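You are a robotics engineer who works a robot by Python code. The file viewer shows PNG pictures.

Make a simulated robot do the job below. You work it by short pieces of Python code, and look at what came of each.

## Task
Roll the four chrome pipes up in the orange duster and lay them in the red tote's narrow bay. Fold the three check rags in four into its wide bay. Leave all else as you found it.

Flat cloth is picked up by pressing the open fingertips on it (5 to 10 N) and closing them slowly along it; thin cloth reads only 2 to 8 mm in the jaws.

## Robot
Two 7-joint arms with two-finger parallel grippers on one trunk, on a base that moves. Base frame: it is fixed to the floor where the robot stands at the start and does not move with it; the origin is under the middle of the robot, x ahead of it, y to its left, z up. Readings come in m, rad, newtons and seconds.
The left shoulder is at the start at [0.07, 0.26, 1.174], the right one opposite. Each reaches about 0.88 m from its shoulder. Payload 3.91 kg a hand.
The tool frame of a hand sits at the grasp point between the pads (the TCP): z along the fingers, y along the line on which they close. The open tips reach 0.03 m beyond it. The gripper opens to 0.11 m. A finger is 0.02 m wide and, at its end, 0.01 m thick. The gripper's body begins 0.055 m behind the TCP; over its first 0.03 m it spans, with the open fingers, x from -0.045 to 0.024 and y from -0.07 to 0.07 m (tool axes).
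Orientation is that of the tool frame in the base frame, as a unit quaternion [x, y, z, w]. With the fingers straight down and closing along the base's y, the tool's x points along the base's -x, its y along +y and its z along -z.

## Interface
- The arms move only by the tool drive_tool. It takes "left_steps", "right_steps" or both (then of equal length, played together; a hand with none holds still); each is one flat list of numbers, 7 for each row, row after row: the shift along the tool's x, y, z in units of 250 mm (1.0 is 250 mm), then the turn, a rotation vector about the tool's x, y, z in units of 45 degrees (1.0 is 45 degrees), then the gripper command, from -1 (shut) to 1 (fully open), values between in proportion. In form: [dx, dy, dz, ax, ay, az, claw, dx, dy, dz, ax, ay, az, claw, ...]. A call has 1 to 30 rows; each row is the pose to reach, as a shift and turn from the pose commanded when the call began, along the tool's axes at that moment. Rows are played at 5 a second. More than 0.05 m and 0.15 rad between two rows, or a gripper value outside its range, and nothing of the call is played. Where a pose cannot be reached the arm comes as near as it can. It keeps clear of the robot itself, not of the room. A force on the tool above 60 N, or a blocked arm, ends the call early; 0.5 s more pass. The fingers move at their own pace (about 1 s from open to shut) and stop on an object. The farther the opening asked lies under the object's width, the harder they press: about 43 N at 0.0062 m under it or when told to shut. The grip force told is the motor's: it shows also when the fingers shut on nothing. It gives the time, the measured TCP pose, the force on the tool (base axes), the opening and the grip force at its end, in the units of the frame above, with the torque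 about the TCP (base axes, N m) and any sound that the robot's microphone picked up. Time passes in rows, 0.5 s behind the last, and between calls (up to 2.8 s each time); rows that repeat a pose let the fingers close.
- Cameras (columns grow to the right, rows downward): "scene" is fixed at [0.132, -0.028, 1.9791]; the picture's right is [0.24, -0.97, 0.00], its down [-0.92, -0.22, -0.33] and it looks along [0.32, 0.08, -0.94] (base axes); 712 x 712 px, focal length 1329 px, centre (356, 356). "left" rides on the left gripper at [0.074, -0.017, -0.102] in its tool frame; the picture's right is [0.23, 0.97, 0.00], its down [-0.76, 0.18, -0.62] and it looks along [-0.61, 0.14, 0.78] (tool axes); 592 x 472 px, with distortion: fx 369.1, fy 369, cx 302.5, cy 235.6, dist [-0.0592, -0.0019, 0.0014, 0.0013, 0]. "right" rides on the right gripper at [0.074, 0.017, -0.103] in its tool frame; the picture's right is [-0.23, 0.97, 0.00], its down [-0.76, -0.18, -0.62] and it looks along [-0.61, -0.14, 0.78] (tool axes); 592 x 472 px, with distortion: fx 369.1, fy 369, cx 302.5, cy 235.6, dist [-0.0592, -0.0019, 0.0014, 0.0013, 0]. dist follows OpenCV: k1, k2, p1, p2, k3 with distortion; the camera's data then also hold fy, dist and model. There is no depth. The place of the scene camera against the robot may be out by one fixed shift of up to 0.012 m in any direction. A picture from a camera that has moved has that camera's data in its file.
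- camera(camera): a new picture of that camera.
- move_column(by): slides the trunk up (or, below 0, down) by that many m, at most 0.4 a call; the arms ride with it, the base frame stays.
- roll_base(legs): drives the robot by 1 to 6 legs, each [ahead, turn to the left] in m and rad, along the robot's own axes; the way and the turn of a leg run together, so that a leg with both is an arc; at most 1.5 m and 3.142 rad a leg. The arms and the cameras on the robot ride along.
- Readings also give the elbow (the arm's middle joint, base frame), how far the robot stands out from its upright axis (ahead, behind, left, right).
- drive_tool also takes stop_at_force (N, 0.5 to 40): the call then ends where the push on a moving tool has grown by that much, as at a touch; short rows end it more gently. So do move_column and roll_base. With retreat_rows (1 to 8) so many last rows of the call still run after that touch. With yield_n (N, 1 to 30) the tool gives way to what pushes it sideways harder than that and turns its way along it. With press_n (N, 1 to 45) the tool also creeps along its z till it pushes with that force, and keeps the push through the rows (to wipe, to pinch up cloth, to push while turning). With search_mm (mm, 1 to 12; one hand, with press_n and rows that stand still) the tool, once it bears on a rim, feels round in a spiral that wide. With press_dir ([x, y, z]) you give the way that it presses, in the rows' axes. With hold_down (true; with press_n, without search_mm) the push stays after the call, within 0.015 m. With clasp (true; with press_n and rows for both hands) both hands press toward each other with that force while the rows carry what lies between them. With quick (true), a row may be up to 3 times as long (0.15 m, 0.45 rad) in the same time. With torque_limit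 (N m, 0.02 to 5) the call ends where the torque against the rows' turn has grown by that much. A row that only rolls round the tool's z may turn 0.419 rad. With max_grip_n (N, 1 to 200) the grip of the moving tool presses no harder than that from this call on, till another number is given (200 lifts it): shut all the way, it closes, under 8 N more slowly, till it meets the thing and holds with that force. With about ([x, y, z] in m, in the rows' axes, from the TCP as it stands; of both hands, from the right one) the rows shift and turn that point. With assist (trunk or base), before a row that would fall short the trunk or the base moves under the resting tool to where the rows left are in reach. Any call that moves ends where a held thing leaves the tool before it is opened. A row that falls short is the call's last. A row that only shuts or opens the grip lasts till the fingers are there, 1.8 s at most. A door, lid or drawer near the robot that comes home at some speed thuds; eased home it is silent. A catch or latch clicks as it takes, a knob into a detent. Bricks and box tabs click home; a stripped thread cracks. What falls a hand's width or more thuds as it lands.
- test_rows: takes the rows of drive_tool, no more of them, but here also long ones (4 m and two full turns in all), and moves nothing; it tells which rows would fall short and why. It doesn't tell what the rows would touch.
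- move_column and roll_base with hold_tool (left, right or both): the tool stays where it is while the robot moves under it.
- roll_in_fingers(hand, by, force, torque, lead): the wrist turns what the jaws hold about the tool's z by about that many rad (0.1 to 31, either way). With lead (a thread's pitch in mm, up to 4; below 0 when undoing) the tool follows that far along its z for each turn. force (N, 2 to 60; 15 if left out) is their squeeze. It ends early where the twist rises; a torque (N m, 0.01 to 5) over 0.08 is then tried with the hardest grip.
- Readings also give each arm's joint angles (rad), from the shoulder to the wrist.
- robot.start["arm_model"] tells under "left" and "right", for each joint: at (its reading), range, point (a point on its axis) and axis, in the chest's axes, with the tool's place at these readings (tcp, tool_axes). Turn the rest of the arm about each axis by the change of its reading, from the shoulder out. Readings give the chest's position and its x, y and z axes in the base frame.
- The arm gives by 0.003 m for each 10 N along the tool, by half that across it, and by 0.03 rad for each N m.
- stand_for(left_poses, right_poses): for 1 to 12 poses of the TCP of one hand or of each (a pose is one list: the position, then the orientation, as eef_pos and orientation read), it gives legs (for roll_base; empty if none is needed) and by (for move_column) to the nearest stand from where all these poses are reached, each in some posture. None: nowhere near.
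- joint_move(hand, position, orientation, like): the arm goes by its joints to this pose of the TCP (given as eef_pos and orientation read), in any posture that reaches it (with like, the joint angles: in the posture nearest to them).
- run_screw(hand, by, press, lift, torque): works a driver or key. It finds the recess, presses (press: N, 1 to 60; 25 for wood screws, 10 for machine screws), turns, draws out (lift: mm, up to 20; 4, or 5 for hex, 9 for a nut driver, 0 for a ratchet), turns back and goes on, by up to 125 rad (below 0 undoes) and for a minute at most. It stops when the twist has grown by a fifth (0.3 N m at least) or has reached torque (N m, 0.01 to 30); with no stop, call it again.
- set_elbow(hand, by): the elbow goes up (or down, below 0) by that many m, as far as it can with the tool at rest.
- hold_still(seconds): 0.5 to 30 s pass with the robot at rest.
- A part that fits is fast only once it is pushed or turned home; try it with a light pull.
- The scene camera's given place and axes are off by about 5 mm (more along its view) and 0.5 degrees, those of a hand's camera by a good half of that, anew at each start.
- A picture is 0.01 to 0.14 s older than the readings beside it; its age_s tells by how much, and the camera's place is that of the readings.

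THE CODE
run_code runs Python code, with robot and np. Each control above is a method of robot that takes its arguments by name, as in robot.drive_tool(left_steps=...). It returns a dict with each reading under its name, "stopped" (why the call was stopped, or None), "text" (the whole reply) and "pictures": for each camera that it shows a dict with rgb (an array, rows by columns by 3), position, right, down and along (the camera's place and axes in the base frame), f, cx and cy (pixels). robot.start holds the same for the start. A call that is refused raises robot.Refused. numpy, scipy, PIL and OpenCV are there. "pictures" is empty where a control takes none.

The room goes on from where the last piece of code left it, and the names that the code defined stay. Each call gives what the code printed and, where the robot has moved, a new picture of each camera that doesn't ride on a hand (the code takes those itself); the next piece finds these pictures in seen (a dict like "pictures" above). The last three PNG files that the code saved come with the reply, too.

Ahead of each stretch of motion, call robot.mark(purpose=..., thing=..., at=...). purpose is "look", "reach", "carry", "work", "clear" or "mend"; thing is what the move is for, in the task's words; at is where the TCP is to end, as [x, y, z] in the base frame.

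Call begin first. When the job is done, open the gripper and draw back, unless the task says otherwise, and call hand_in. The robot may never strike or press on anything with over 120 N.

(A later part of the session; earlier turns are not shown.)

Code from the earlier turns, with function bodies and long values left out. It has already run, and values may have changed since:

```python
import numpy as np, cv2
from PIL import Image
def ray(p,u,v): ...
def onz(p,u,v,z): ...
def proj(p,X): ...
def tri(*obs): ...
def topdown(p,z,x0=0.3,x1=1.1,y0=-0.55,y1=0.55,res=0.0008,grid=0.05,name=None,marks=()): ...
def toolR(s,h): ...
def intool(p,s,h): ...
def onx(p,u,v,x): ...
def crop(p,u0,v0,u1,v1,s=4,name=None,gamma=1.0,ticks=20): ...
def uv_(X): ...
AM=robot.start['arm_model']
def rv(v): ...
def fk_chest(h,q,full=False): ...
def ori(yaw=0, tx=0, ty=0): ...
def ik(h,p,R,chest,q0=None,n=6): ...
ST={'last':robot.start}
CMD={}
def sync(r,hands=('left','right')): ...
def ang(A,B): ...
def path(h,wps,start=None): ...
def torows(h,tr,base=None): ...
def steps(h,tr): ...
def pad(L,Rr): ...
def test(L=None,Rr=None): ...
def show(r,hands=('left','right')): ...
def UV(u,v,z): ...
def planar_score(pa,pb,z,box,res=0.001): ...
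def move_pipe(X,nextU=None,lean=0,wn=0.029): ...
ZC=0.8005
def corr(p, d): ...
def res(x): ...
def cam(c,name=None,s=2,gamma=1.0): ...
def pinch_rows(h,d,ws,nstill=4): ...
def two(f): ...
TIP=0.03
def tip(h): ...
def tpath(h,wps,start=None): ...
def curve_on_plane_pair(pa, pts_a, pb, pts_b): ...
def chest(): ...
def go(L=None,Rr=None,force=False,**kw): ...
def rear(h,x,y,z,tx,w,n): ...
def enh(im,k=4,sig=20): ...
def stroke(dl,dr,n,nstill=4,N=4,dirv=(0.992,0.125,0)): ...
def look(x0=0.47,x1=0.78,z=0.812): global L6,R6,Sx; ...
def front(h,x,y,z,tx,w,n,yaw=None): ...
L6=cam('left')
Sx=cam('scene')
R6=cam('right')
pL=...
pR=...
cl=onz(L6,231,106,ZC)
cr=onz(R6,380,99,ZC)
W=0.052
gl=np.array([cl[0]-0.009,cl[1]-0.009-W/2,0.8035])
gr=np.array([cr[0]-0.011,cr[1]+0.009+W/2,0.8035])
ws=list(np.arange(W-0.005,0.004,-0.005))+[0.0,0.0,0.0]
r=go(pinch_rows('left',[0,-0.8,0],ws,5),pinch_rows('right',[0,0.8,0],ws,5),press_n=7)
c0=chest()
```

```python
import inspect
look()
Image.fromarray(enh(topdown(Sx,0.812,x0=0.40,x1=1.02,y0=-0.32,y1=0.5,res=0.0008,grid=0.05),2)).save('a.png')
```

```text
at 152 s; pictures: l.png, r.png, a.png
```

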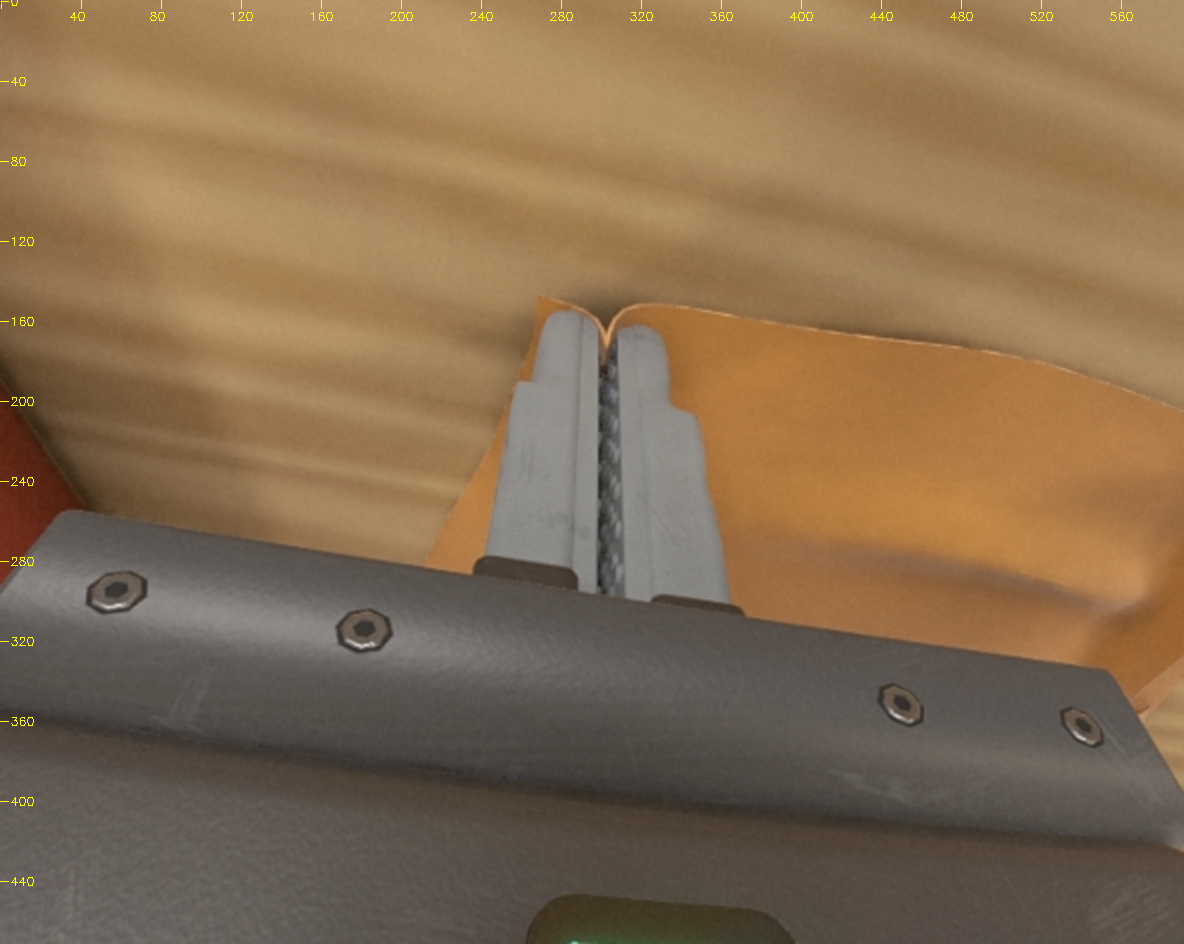

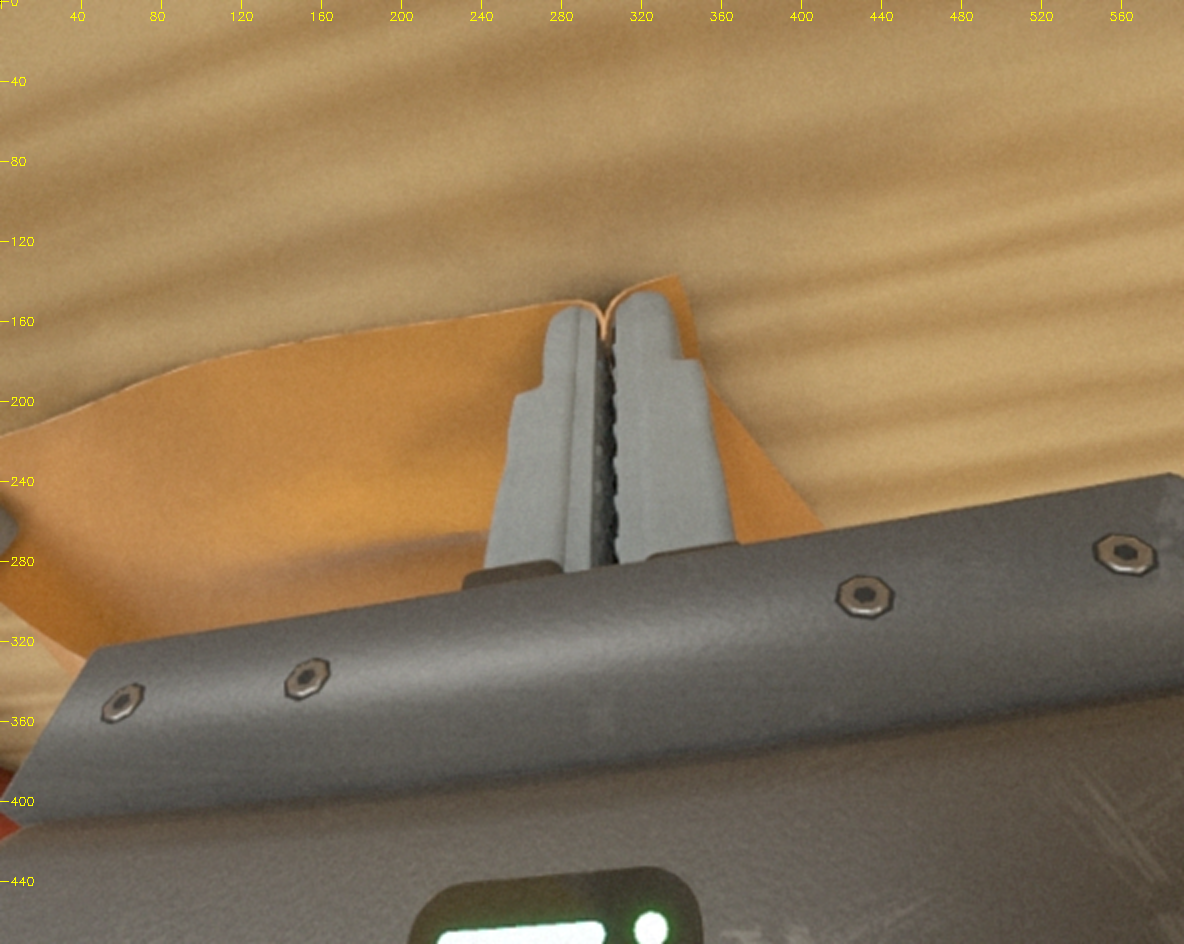

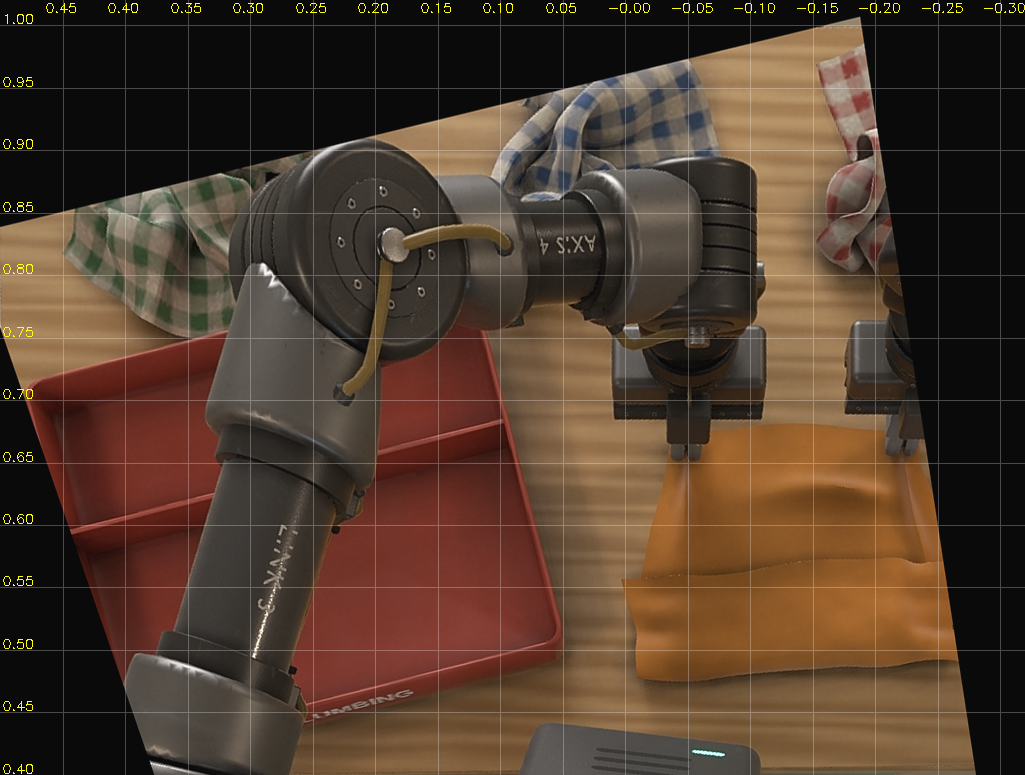

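```python
for h in('left','right'):
    CMD[h][0]=CMD[h][0]-np.array([0,0,0.002]);CMD[h][2]=0.0
GEO={'left':(0.548,0.109),'right':(0.558,0.103)}
def invol(h,th,tx,slack=0.003,yaw=0,ty=0):
    cx,L=GEO[h];r=0.011;t=np.radians(th)
    T=np.array([cx+r*np.sin(t),0.812-r*np.cos(t)]);E=T+(L-slack*min(1,th/30)-r*t)*np.array([np.cos(t),np.sin(t)])
    R=ori(yaw,tx,ty);y={'left':-0.0488,'right':-0.2224}[h]
    return np.array([E[0],y,E[1]])+0.01*R[:,0],R
def arc(h,th1,tx1,ths=(15,40,70,100,130),n=(3,3,3,3,3,3),**k):
    w=[]
    for th,m in zip(list(ths)+[th1],n):
        f=th/th1;p,R=invol(h,th,-4+(tx1+4)*min(1,f*1.15),**{a:b*f for a,b in k.items()});w.append((p,R,0.0,m))
    return tpath(h,w)
for tx in(28,35,42,50,60):
    print('==',tx)
    for h in('left','right'):
        t=arc(h,160,tx)
        print(h,robot.test_rows(**{h+'_steps':torows(h,t)})['text'][:330])
print(tip('left'),invol('left',0,-4)[0],tip('right'),invol('right',0,-4)[0])
```

```text
== 28
left every row is in reach
right right hand would fall short: row 17, 18 (row 17: joint 3, 4 at its end (1 is at the shoulder); short by 0.015 m and 0.017 rad; the last pose is in reach with the trunk moved by 0.05 m; with assist the robot looks for a place from which the rows are in reach)
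== 35
left left hand would fall short: row 16, 17, 18 (row 16: joint 2, 5 at its end (1 is at the shoulder); short by 0.016 m and 0.017 rad; the last pose is in reach with the trunk moved by 0.1 m; with assist the robot looks for a place from which the rows are in reach)
right right hand would fall short: row 15, 16, 17, 18 (row 15: joint 3, 4 at its end (1 is at the shoulder); short by 0.012 m and 0.035 rad; the last pose is in reach with the trunk moved by 0.05 m; with assist the robot looks for a place from which the rows are in reach)
== 42
left left hand would fall short: row 14, 15, 16, 17, 18 (row 14: the arm would meet the robot's body; short by 0.015 m and 0.052 rad; the last pose is in reach with the trunk moved by 0.1 m; with assist the robot looks for a place from which the rows are in reach)
right right hand would fall short: row 14, 15, 16, 17, 18 (row 14: joint 3, 4 at its end (1 is at the shoulder); short by 0.013 m and 0.052 rad; the last pose is in reach with the trunk moved by 0.05 m; with assist the robot looks for a place from which the rows are in reach)
== 50
left left hand would fall short: row 13, 14, 15, 16, 17, 18 (row 13: the arm would meet the robot's body; short by 0.017 m and 0.07 rad; the last pose is in reach with the trunk moved by 0.15 m; with assist the robot looks for a place from which the rows are in reach)
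right right hand would fall short: row 13, 14, 15, 16, 17, 18 (row 13: joint 3, 4 at its end (1 is at the shoulder); short by 0.009 m and 0.035 rad; the last pose is in reach with the trunk moved by 0.05 m; with assist the robot looks for a place from which the rows are in reach)
== 60
left left hand would fall short: row 12, 13, 14, 15, 16, 17, 18 (row 12: the arm would meet the robot's body; short by 0.016 m and 0.07 rad; the last pose is in reach with the trunk moved by 0.25 m; with assist the robot looks for a place from which the rows are in reach)
right right hand would fall short: row 12, 13, 14, 15, 16, 17, 18 (row 12: joint 4 at its end (1 is at the shoulder); short by 0.006 m and 0.035 rad; the last pose is in reach with the trunk moved by 0.05 m; with assist the robot looks for a place from which the rows are in reach)
[ 0.6667 -0.0488  0.8   ] [ 0.667  -0.0488  0.8003] [ 0.6713 -0.2226  0.8   ] [ 0.671  -0.2224  0.8003]
at 152 s; pictures: scene
```

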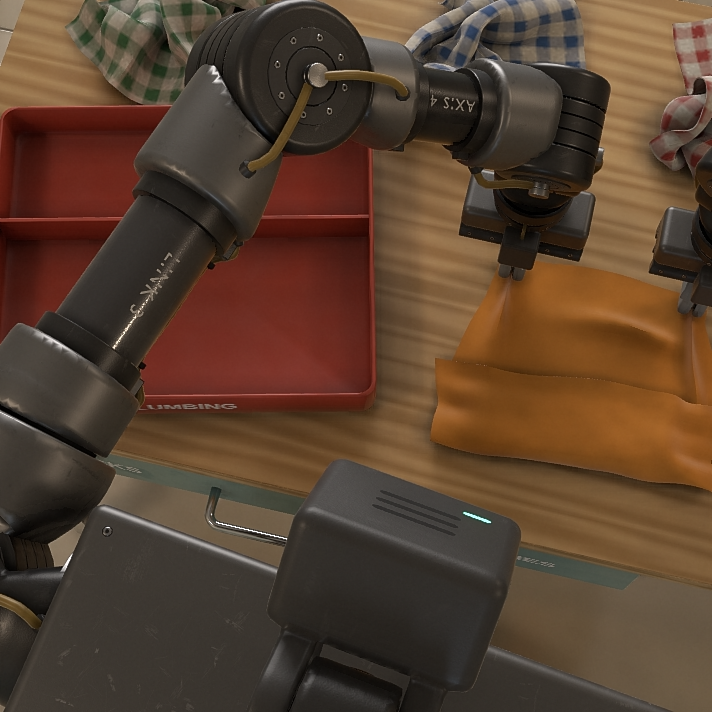

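```python
robot.mark(purpose='work',thing='orange duster',at=[0.47,-0.05,0.87])
def seg(h,lst,**k):
    return tpath(h,[invol(h,th,tx,**k)+(0.0,n) for th,tx,n in lst])
lst=[(15,0,3),(38,8,3),(62,17,3)]
r=go(seg('left',lst),seg('right',lst))
r=robot.move_column(by=0.15,hold_tool='both');ST['last']=r;print(r['text'][:900])
print(CMD['left'][0],CMD['right'][0])
look()
```

```text
t 154.3 stopped: None | ["left joints allow a turn about the tool's z of: [3.491, -2.618]", "right joints allow a turn about the tool's z of: [3.142, -2.967]"]
  left [ 0.6034 -0.0487  0.92  ] err [ 0.0007  0.0001 -0.0015] 0.005 F [-0.6, -0.5, -0.2] w 0.0022 27.9 q [1.951, -0.093, -2.068, 1.871, -1.089, -0.051, 0.456]
  right [ 0.6105 -0.223   0.9152] err [ 0.0006 -0.0006 -0.001 ] 0.008 F [-0.1, 0.6, -0.4] w 0.0022 25.9 q [1.897, 0.398, -2.079, 2.061, -1.075, -0.197, -0.07]
t: 157.3
left_eef_pos: [0.6032, -0.0487, 0.9189]
left_orientation: [0.989, -0.002, 0.147, 0.001]
left_contact_force: [-0.6, 0.2, 0.0]
left_wrist_torque: [-0.02, -0.06, 0.0]
left_width: 0.0022
left_finger_force: 27.9
left_joint angles: [1.649, -0.176, -2.285, 1.676, -0.944, -0.269, 0.37]
left_elbow: [0.575, 0.118, 1.333]
right_eef_pos: [0.6099, -0.2232, 0.9141]
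right_orientation: [0.989, 0.001, 0.148, -0.003]
right_contact_force: [-0.5, 0.4, -0.4]
right_wrist_torque: [-0.06, -0.08, -0.02]
right_width: 0.0022
right_finger_force: 26.0
right_joint angles: [1.585, 0.347, -2.213, 1.859, -0.873, -0.445, -0.243]
right_elbow: [0.514, -0.415, 1.31]
trunk travel left (down, up): [-0.835, 0.105]
robot x, y, heading: [0.1183, -0.0029, -0.098]
stands out: [0.57, 0.28, 0.33, 0.44]
chest position: [0.121, -0.0064, 1.3241]
chest axes: [[0.9945, -0.1049, -0.0003], [0.1049, 0.9945, 0.0002], [0.0002, -0.000
[ 0.6027 -0.0488  0.9215] [ 0.6099 -0.2224  0.9162]
at 157 s; pictures: scene, l.png, r.png, a.png
```

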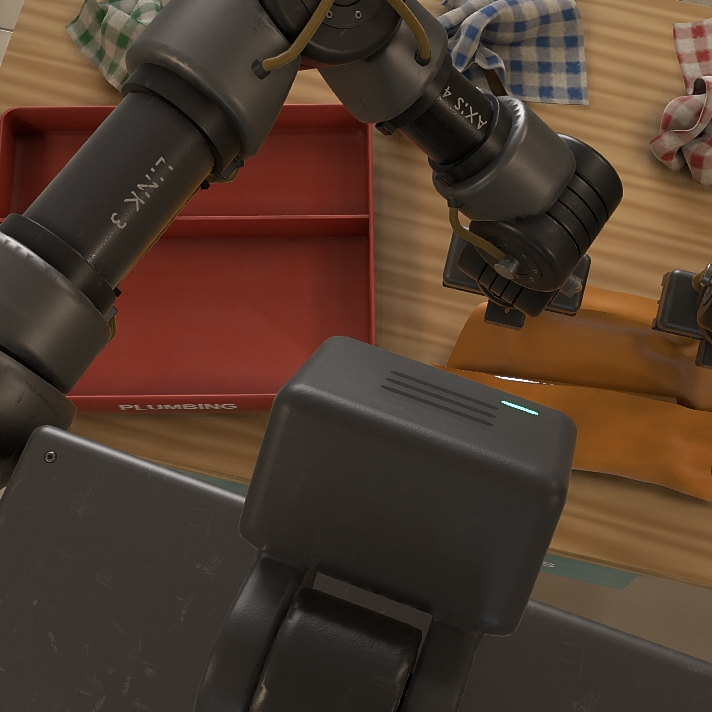

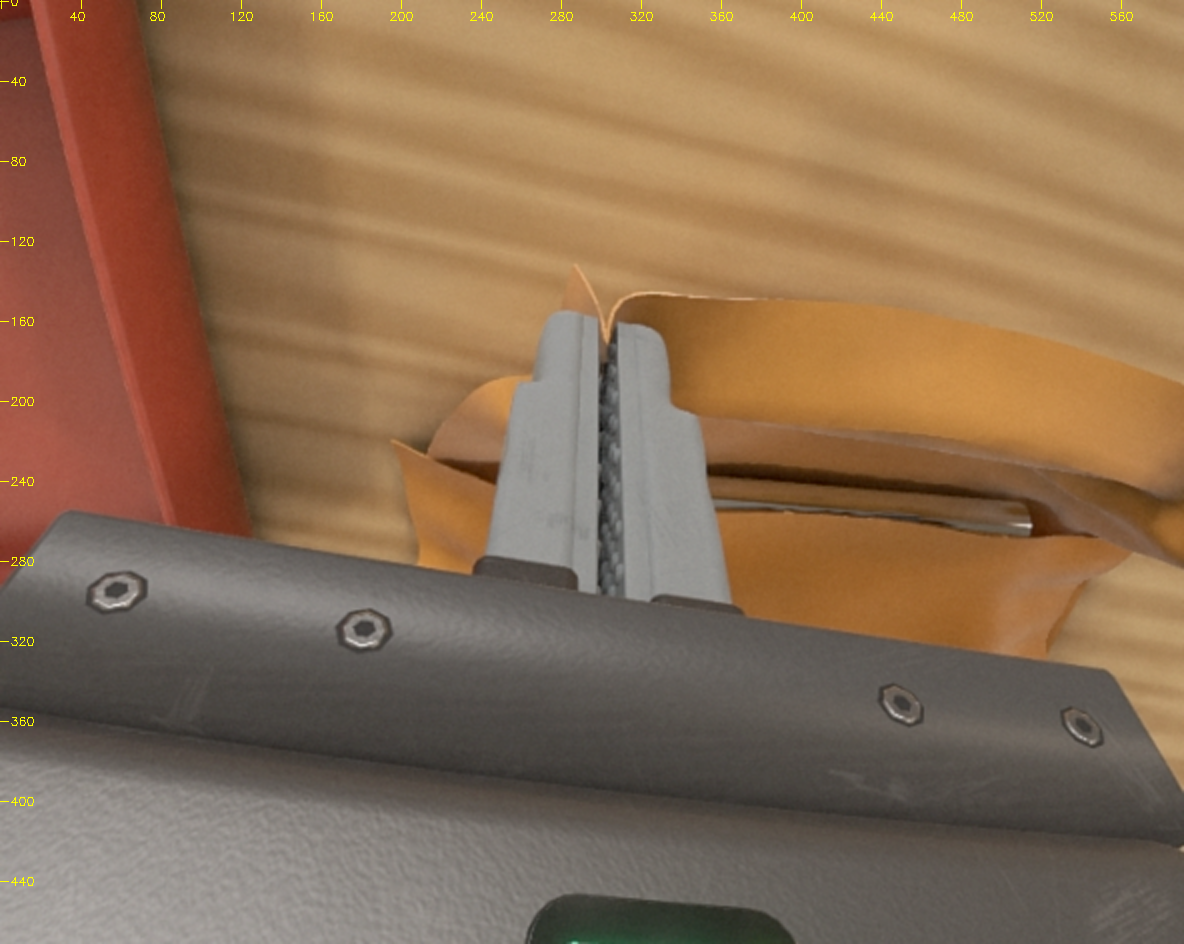

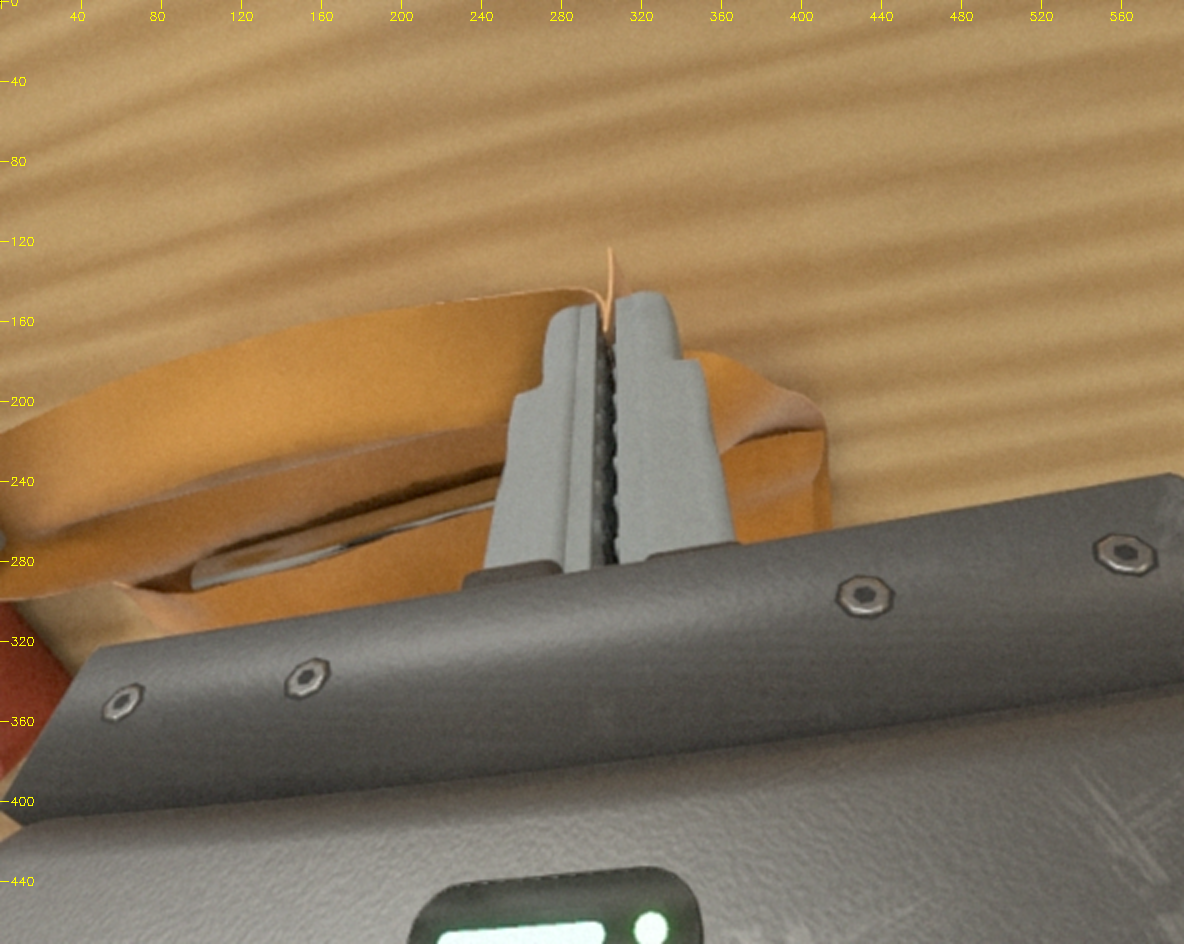

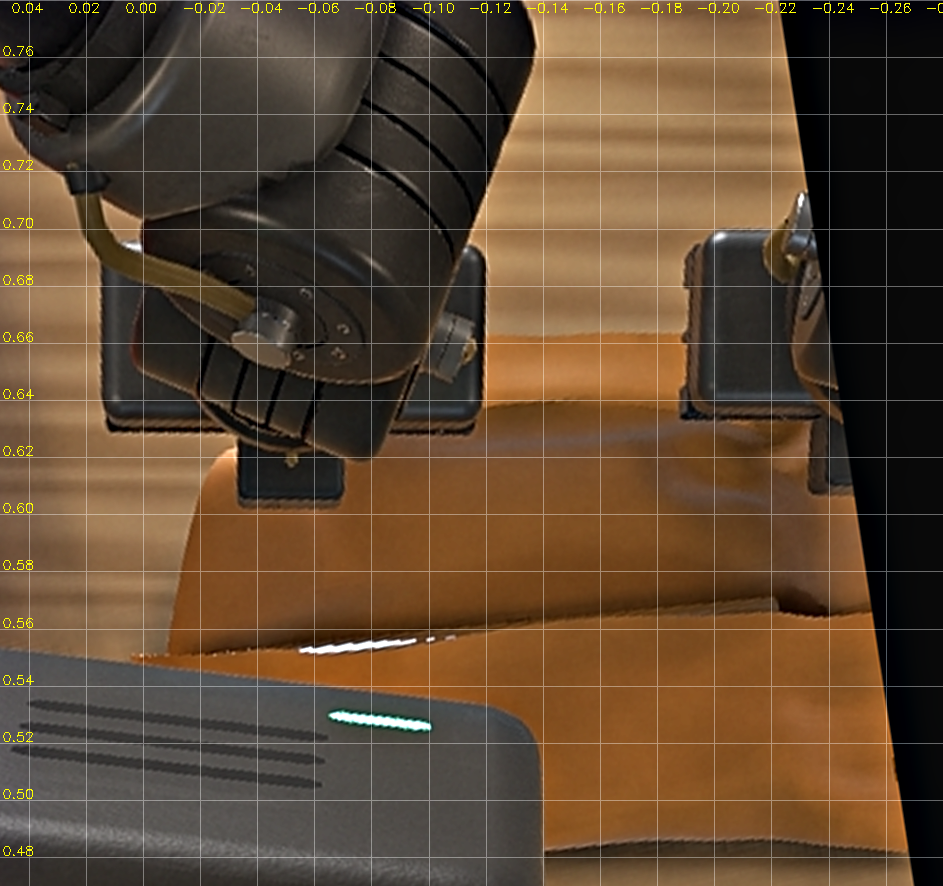

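```python
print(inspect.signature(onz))
a=crop(L6,330,180,592,320,s=4,gamma=0.8);b=crop(R6,20,200,282,340,s=4,gamma=0.8)
Image.fromarray(np.vstack([a,b])).save('l.png')
A=topdown(L6,0.815,x0=0.48,x1=0.64,y0=-0.28,y1=0.03,res=0.0003,grid=0.02);B=topdown(R6,0.815,x0=0.48,x1=0.64,y0=-0.28,y1=0.03,res=0.0003,grid=0.02)
Image.fromarray(enh(np.vstack([A,B]),2)).save('r.png')
for tx in(42,50,58):
    lst=[(90,17+(tx-17)*.35,3),(118,17+(tx-17)*.7,3),(145,tx,3),(160,tx,2)]
    print(tx);test(seg('left',lst),seg('right',lst))
```

```text
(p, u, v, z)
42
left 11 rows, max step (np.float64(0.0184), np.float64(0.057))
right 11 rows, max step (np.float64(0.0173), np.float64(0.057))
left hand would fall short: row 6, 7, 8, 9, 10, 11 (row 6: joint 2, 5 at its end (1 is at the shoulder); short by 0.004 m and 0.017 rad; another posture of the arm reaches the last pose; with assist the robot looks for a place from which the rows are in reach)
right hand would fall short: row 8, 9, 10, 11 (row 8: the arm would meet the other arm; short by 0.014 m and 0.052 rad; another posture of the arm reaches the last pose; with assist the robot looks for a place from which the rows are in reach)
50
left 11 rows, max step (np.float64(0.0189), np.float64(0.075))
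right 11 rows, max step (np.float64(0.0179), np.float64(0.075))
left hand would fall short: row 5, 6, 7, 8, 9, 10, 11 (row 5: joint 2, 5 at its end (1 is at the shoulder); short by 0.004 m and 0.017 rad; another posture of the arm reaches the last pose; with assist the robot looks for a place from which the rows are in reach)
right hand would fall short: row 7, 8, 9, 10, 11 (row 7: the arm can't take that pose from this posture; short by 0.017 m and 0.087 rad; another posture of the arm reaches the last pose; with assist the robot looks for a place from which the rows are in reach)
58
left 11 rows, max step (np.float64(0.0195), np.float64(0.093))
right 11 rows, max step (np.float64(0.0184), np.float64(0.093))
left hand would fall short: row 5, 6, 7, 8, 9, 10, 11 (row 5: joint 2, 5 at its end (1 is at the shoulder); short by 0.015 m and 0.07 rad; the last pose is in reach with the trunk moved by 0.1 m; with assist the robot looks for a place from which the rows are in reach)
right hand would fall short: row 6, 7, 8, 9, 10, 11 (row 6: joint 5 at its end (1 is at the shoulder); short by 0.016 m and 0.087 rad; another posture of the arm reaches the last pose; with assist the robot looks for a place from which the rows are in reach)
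at 157 s; pictures: scene, l.png, r.png
```

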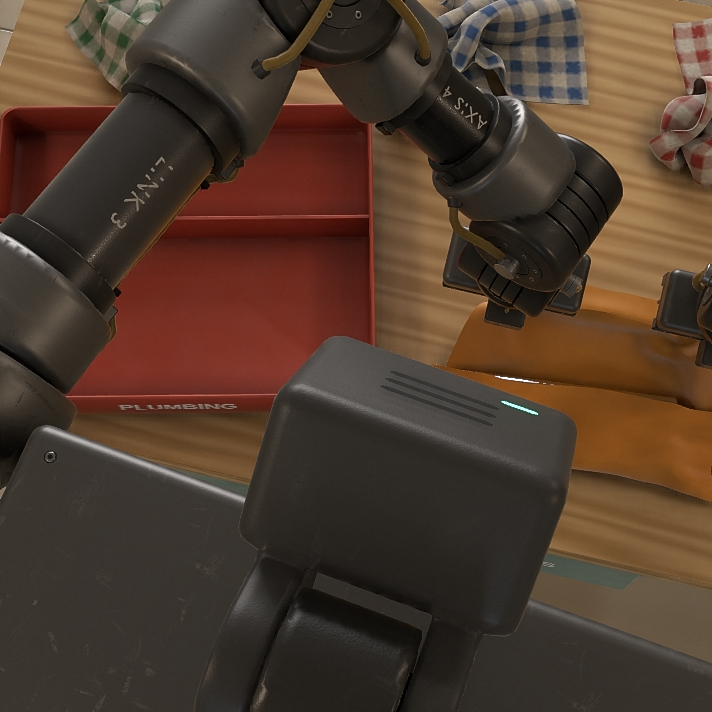

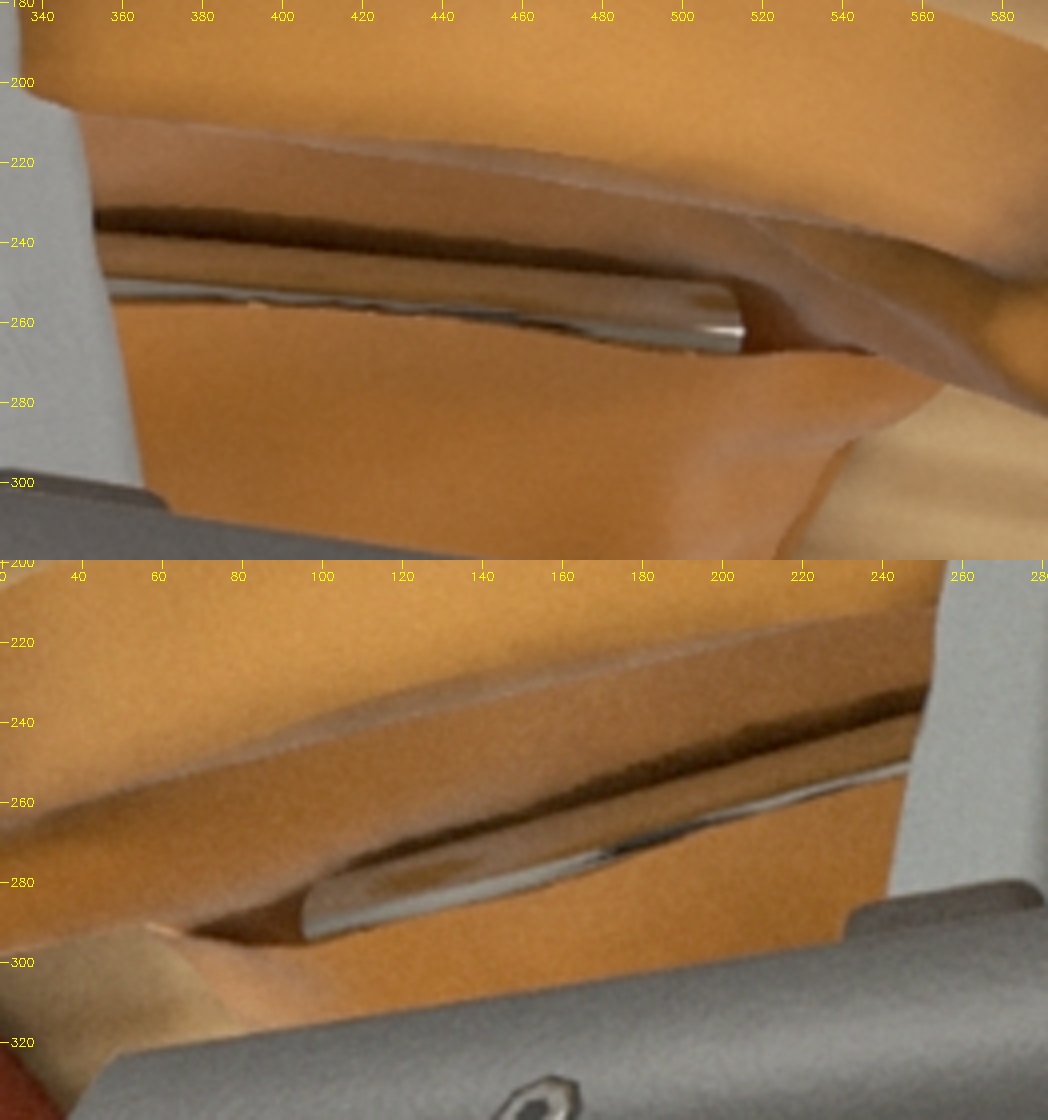

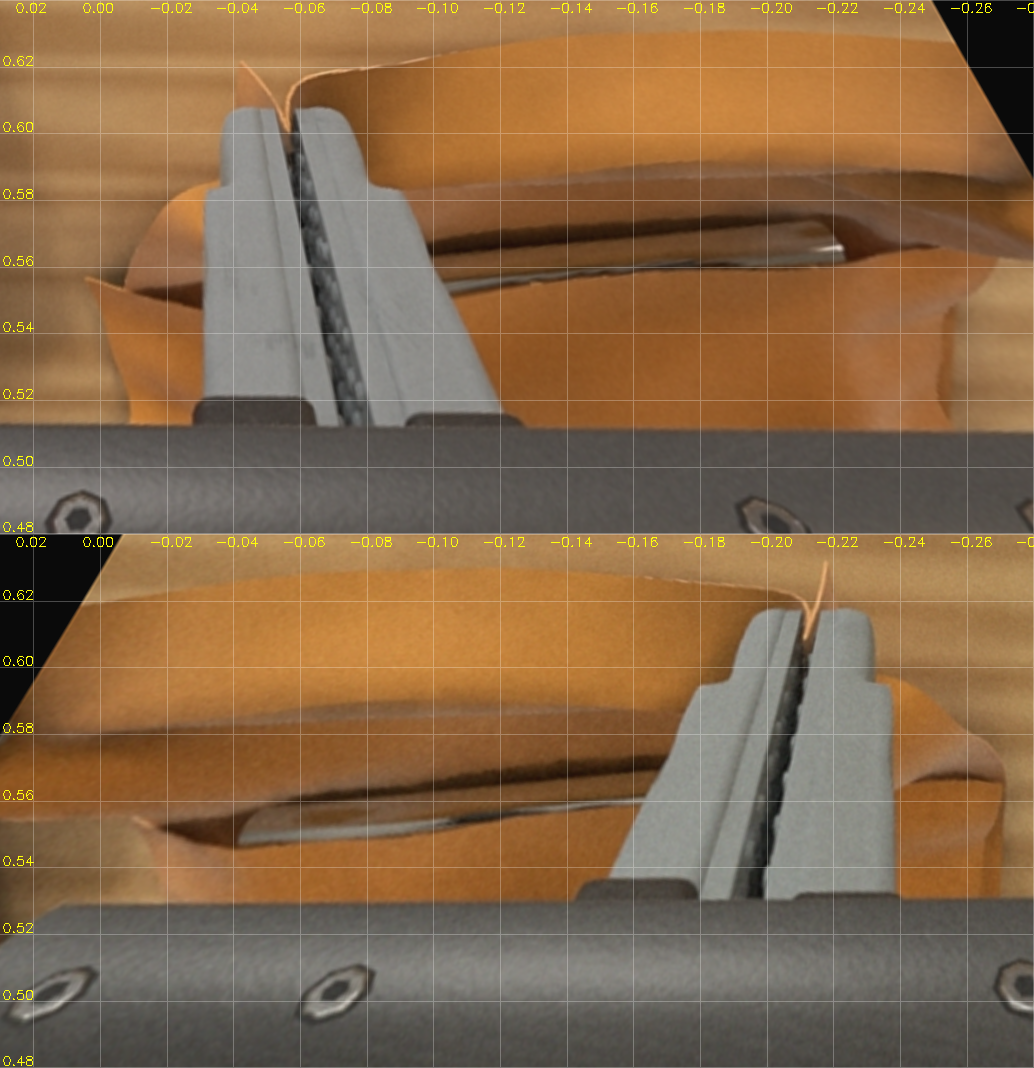

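```python
GEO={'left':(0.549,0.108),'right':(0.564,0.097)}
def seg2(h,tx,ty,yaw,slack=0.003):
    lst=[(90,.35,3),(118,.7,3),(145,1,3),(160,1,2)]
    w=[]
    for th,f,n in lst:
        g=min(1,f*1.4)
        w.append(invol(h,th,17+(tx-17)*f,slack=slack,ty=ty*g,yaw=yaw*g)+(0.0,n))
    return tpath(h,w)
for tx in(40,50):
  for ty in(0,-12,-24):
    for yaw in(0,-15,15):
        t=seg2('left',tx,ty,yaw)
        print(tx,ty,yaw,robot.test_rows(left_steps=torows('left',t))['text'][:130])
for tx in(40,50):
  for ty in(0,12,24):
        t=seg2('right',tx,ty,0)
        print('R',tx,ty,robot.test_rows(right_steps=torows('right',t))['text'][:130])
```

```text
40 0 0 left hand would fall short: row 7, 8, 9, 10, 11 (row 7: joint 2, 5 at its end (1 is at the shoulder); short by 0.013 m and 0.052 r
40 0 -15 left hand would fall short: row 7, 8, 9, 10, 11 (row 7: joint 2, 5 at its end (1 is at the shoulder); short by 0.013 m and 0.052 r
40 0 15 left hand would fall short: row 7, 8, 9, 10, 11 (row 7: joint 2, 5 at its end (1 is at the shoulder); short by 0.013 m and 0.052 r
40 -12 0 left hand would fall short: row 8, 9, 10, 11 (row 8: joint 2, 5 at its end (1 is at the shoulder); short by 0.011 m and 0.035 rad;
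40 -12 -15 left hand would fall short: row 8, 9, 10, 11 (row 8: joint 2, 5 at its end (1 is at the shoulder); short by 0.012 m and 0.035 rad;
40 -12 15 left hand would fall short: row 8, 9, 10, 11 (row 8: joint 2, 5 at its end (1 is at the shoulder); short by 0.011 m and 0.035 rad;
40 -24 0 every row is in reach
40 -24 -15 every row is in reach
40 -24 15 every row is in reach
50 0 0 left hand would fall short: row 5, 6, 7, 8, 9, 10, 11 (row 5: joint 2, 5 at its end (1 is at the shoulder); short by 0.004 m and 0
50 0 -15 left hand would fall short: row 5, 6, 7, 8, 9, 10, 11 (row 5: joint 2, 5 at its end (1 is at the shoulder); short by 0.004 m and 0
50 0 15 left hand would fall short: row 5, 6, 7, 8, 9, 10, 11 (row 5: joint 2, 5 at its end (1 is at the shoulder); short by 0.003 m and 0
50 -12 0 left hand would fall short: row 6, 7, 8, 9, 10, 11 (row 6: joint 2, 5 at its end (1 is at the shoulder); short by 0.006 m and 0.01
50 -12 -15 left hand would fall short: row 6, 7, 8, 9, 10, 11 (row 6: joint 2, 5 at its end (1 is at the shoulder); short by 0.007 m and 0.03
50 -12 15 left hand would fall short: row 6, 7, 8, 9, 10, 11 (row 6: joint 2, 5 at its end (1 is at the shoulder); short by 0.006 m and 0.03
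50 -24 0 left hand would fall short: row 7, 8, 9, 10, 11 (row 7: joint 5 at its end (1 is at the shoulder); short by 0.012 m and 0.07 rad; 
50 -24 -15 left hand would fall short: row 7, 8, 9, 10, 11 (row 7: joint 5 at its end (1 is at the shoulder); short by 0.012 m and 0.07 rad; 
50 -24 15 every row is in reach
R 40 0 right hand would fall short: row 10, 11 (row 10: joint 3, 5 at its end (1 is at the shoulder); short by 0.01 m and 0.0 rad; anothe
R 40 12 every row is in reach
R 40 24 every row is in reach
R 50 0 right hand would fall short: row 7, 8, 9, 10, 11 (row 7: joint 3, 5 at its end (1 is at the shoulder); short by 0.007 m and 0.035 
R 50 12 every row is in reach
R 50 24 every row is in reach
at 157 s; pictures: scene
```

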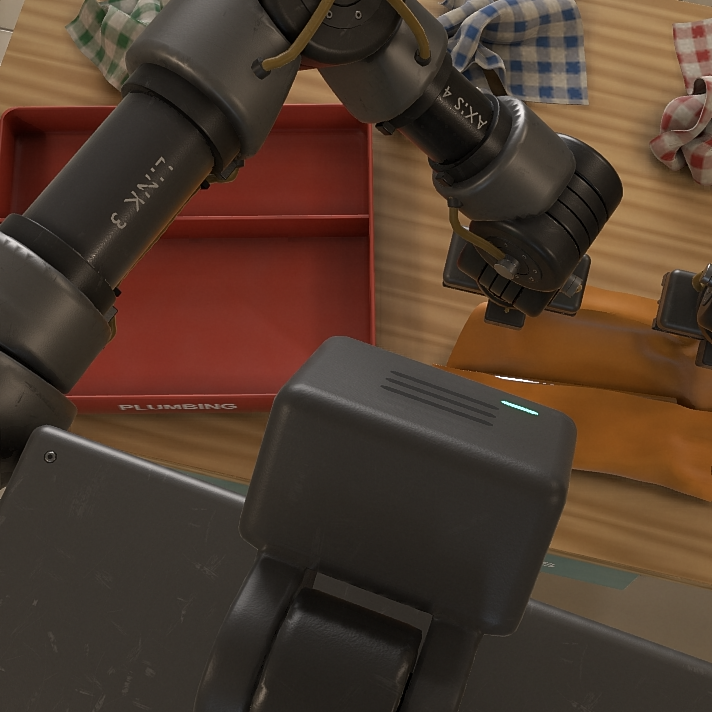

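```python
def seg2(h,tx,ty,yaw,lst,slack=0.003):
    w=[]
    for th,f,n in lst:
        g=min(1,f*1.5)
        w.append(invol(h,th,17+(tx-17)*f,slack=slack,ty=ty*g,yaw=yaw*g)+(0.0,n))
    return tpath(h,w)
lst=[(90,.35,3),(118,.7,3),(150,1,4)]
tl=seg2('left',48,-30,0,lst);tr_=seg2('right',50,16,0,lst)
test(tl,tr_)
robot.mark(purpose='work',thing='orange duster',at=list(np.round(tl[-1][0],3)))
r=go(tl,tr_)
look()
```

```text
left 10 rows, max step (np.float64(0.0183), np.float64(0.124))
right 10 rows, max step (np.float64(0.0151), np.float64(0.093))
left hand would fall short: row 6 (row 6: joint 3 at its end (1 is at the shoulder); short by 0.004 m and 0.035 rad; another posture of the arm reaches the last pose; with assist the robot looks for a place from which the rows are in reach)
Traceback (most recent call last):
  File "code59", line 12, in <module>
    r=go(tl,tr_)
  File "code29", line 12, in go
    assert txt.startswith('every row is in reach'),txt
           ~~~~~~~~~~~~~~^^^^^^^^^^^^^^^^^^^^^^^^^
AssertionError: left hand would fall short: row 6 (row 6: joint 3 at its end (1 is at the shoulder); short by 0.004 m and 0.035 rad; another posture of the arm reaches the last pose; with assist the robot looks for a place from which the rows are in reach)
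at 157 s; pictures: scene
```

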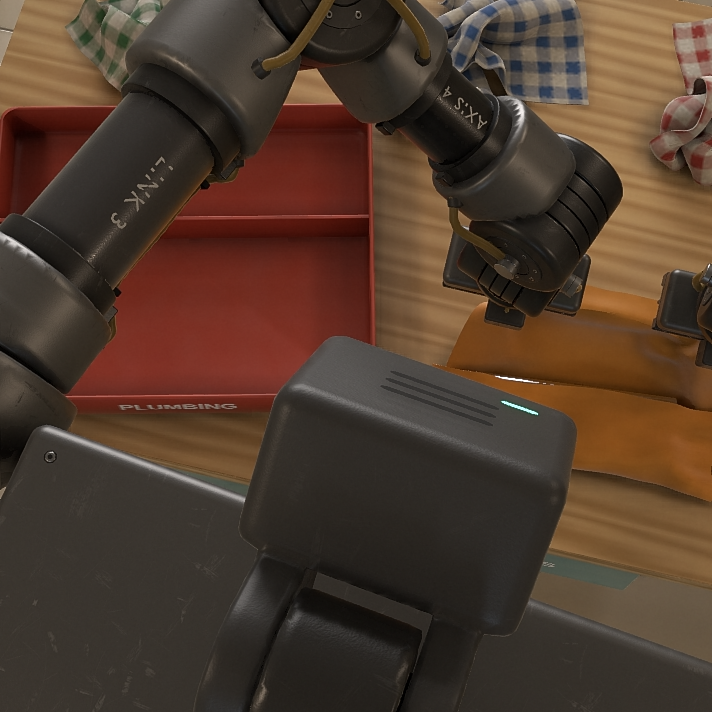

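```python
def ok(L=None,Rr=None):
    L,Rr=pad(L,Rr);a={}
    for h,t in(('left',L),('right',Rr)):
        if t:
            idx=np.unique(np.round(np.linspace(0,len(t)-1,min(30,len(t)))).astype(int))
            a[h+'_steps']=torows(h,[t[i] for i in idx])
    txt=robot.test_rows(**a)['text'];return txt.startswith('every row is in reach'),txt
lst=[(90,.3,3),(118,.62,3),(152,1,5)]
tr_=seg2('right',50,16,0,lst);done=False
for tx,ty,yaw in[(48,-28,0),(48,-26,10),(46,-26,0),(45,-24,10),(43,-24,0),(40,-24,0)]:
    tl=seg2('left',tx,ty,yaw,lst);o,txt=ok(tl,tr_);print(tx,ty,yaw,txt[:120])
    if o:
        robot.mark(purpose='work',thing='orange duster',at=[float(a) for a in np.round(tl[-1][0],3)])
        r=go(tl,tr_);look();break
```

```text
48 -28 0 every row is in reach
t 160.1 stopped: None | ["left joints allow a turn about the tool's z of: [3.491, -2.793]", "right joints allow a turn about the tool's z of: [5.236, -0.873]"]
  left [ 0.474  -0.0339  0.8805] err [-0.0002  0.0008 -0.002 ] 0.006 F [-0.1, -0.9, -0.1] w 0.0022 28.1 q [1.236, -0.105, -2.452, 2.07, -0.784, -1.618, 0.258]
  right [ 0.4964 -0.2315  0.8775] err [ 0.0001 -0.0008 -0.0008] 0.008 F [0.1, 0.6, -0.3] w 0.0022 25.6 q [0.761, 0.813, -2.082, 2.15, 0.88, -0.827, -2.176]
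at 160 s; pictures: scene, l.png, r.png, a.png
```

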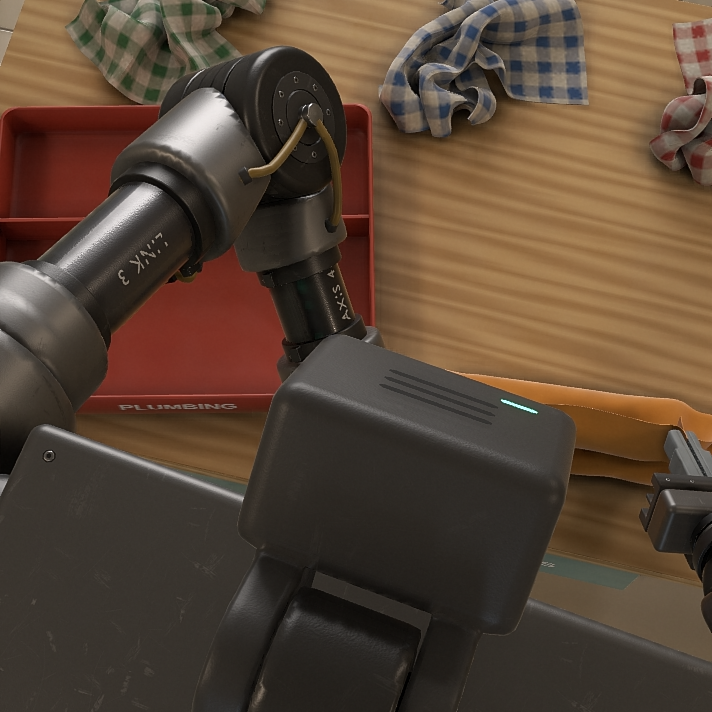

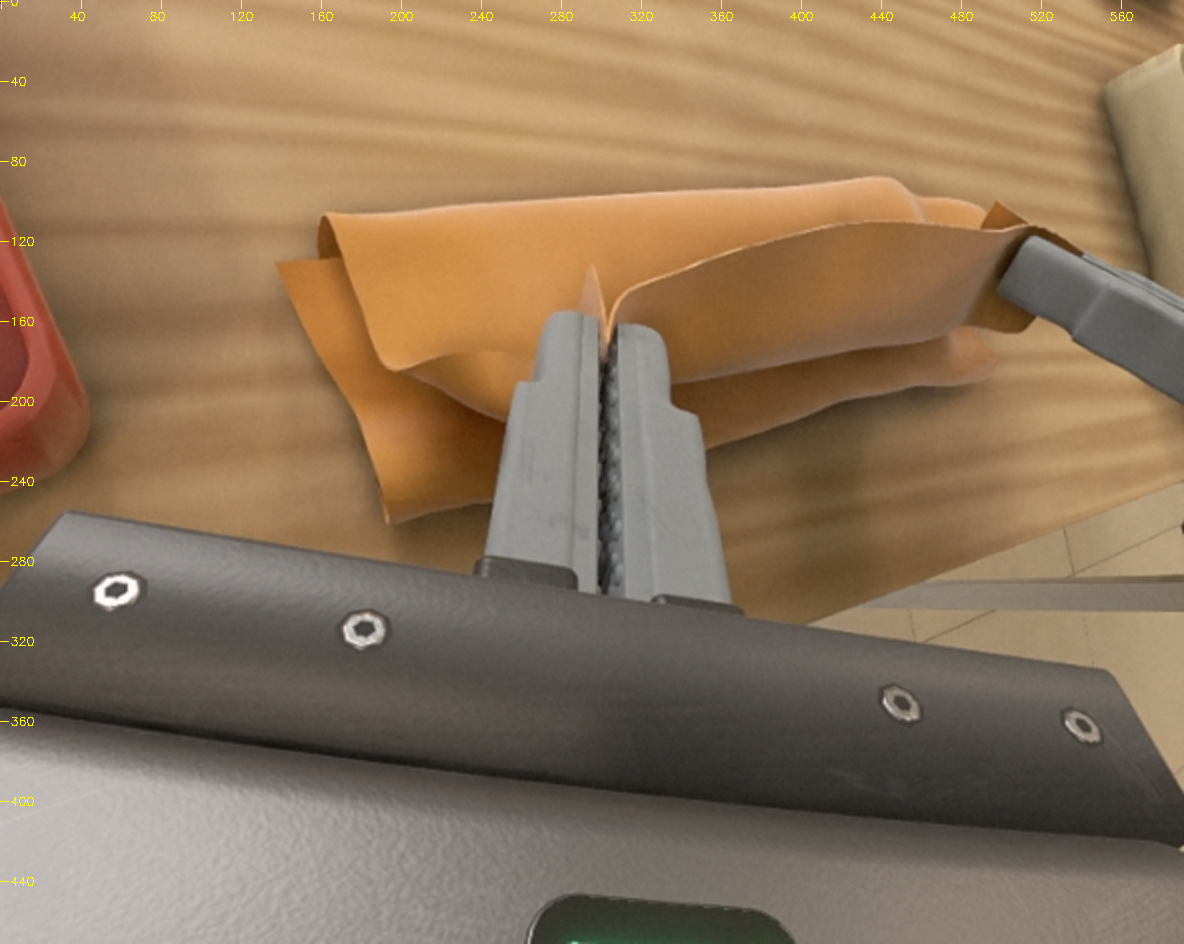

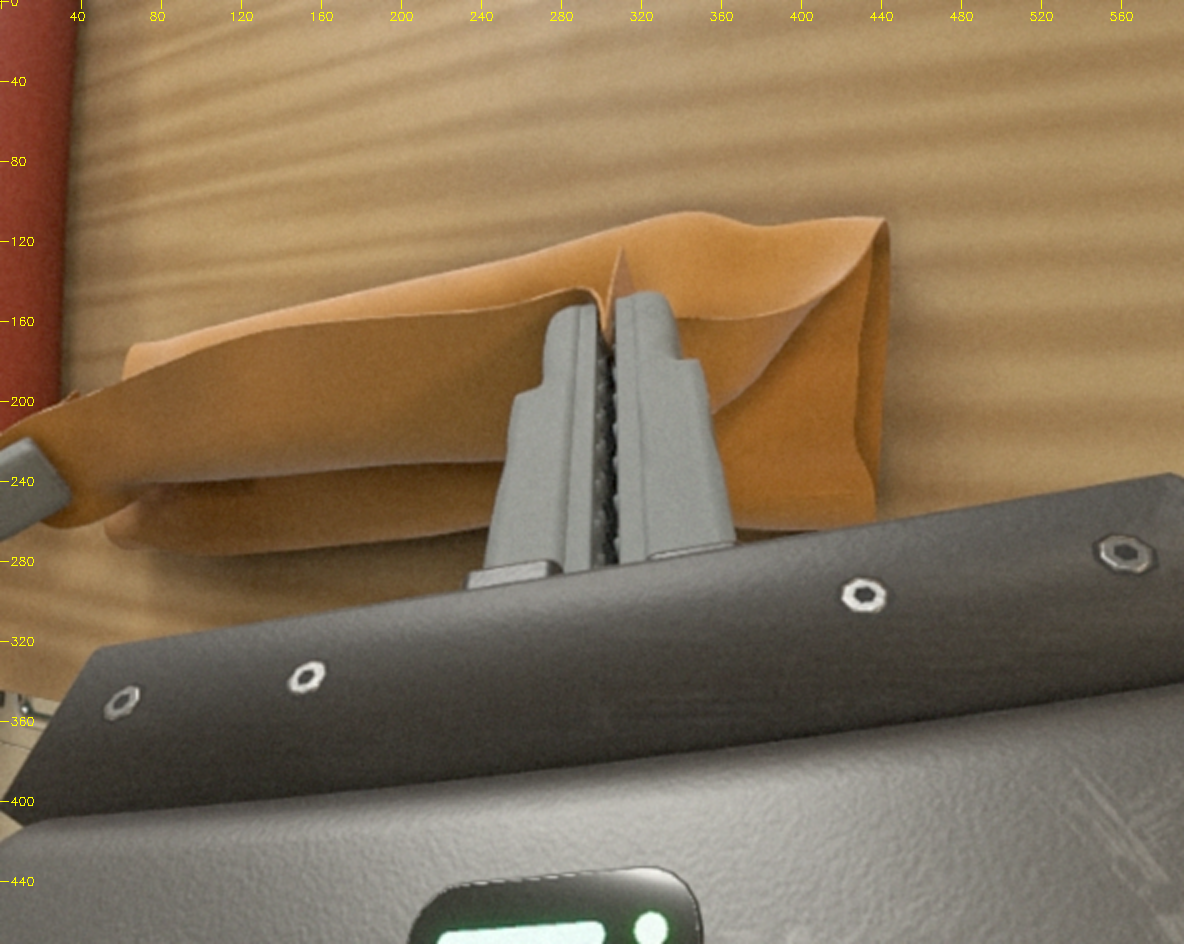

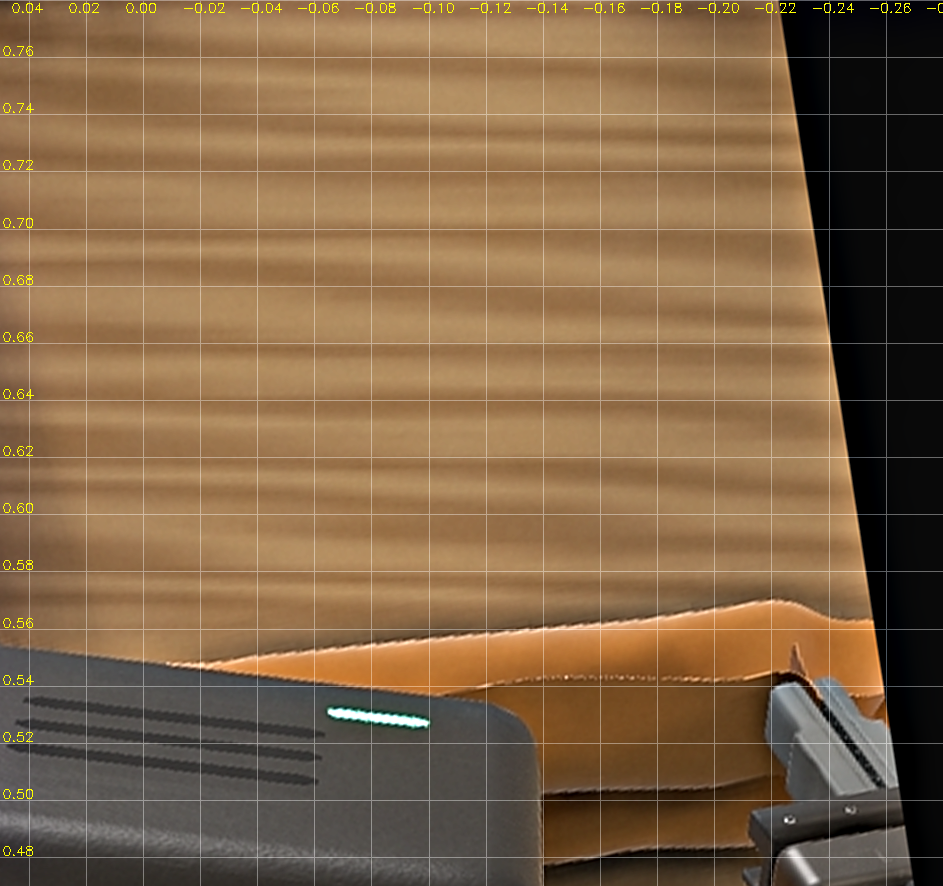

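```python
BEL={h:tip(h)-0.033*CMD[h][1][:,0] for h in('left','right')};print(BEL)
def tipback(h,tx,ty,n=4,dx=0):
    R=ori(0,tx,ty);return tpath(h,[(BEL[h]+0.033*R[:,0]+[dx,0,0],R,0.0,n)])
for h,tys in(('left',(-28,-36,-44,-52)),('right',(16,26,36,46))):
    for tx in(58,66,74,82):
        print(h,tx,[(ty,ok(**{'L' if h=='left' else 'Rr':tipback(h,tx,ty,8)})[0]) for ty in tys])
print(ST['last']['left_elbow'],ST['last']['right_elbow'])
print(AM['left']['range'])
```

```text
{'left': array([ 0.4718, -0.0488,  0.8402]), 'right': array([ 0.4971, -0.2224,  0.8345])}
left 58 [(-28, False), (-36, True), (-44, True), (-52, False)]
left 66 [(-28, False), (-36, False), (-44, False), (-52, False)]
left 74 [(-28, False), (-36, False), (-44, False), (-52, False)]
left 82 [(-28, False), (-36, False), (-44, False), (-52, False)]
right 58 [(16, True), (26, True), (36, True), (46, True)]
right 66 [(16, True), (26, True), (36, True), (46, True)]
right 74 [(16, True), (26, True), (36, True), (46, True)]
right 82 [(16, True), (26, True), (36, True), (46, True)]
[0.555, 0.15, 1.18] [0.317, -0.546, 1.112]
[[-1.15192, 2.96706], [-0.40143, 2.56563], [-2.56563, 2.56563], [0.03491, 2.51327], [-1.46608, 1.46608], [-2.00713, 2.00713], [-3.00197, 3.00197]]
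at 160 s; pictures: scene
```

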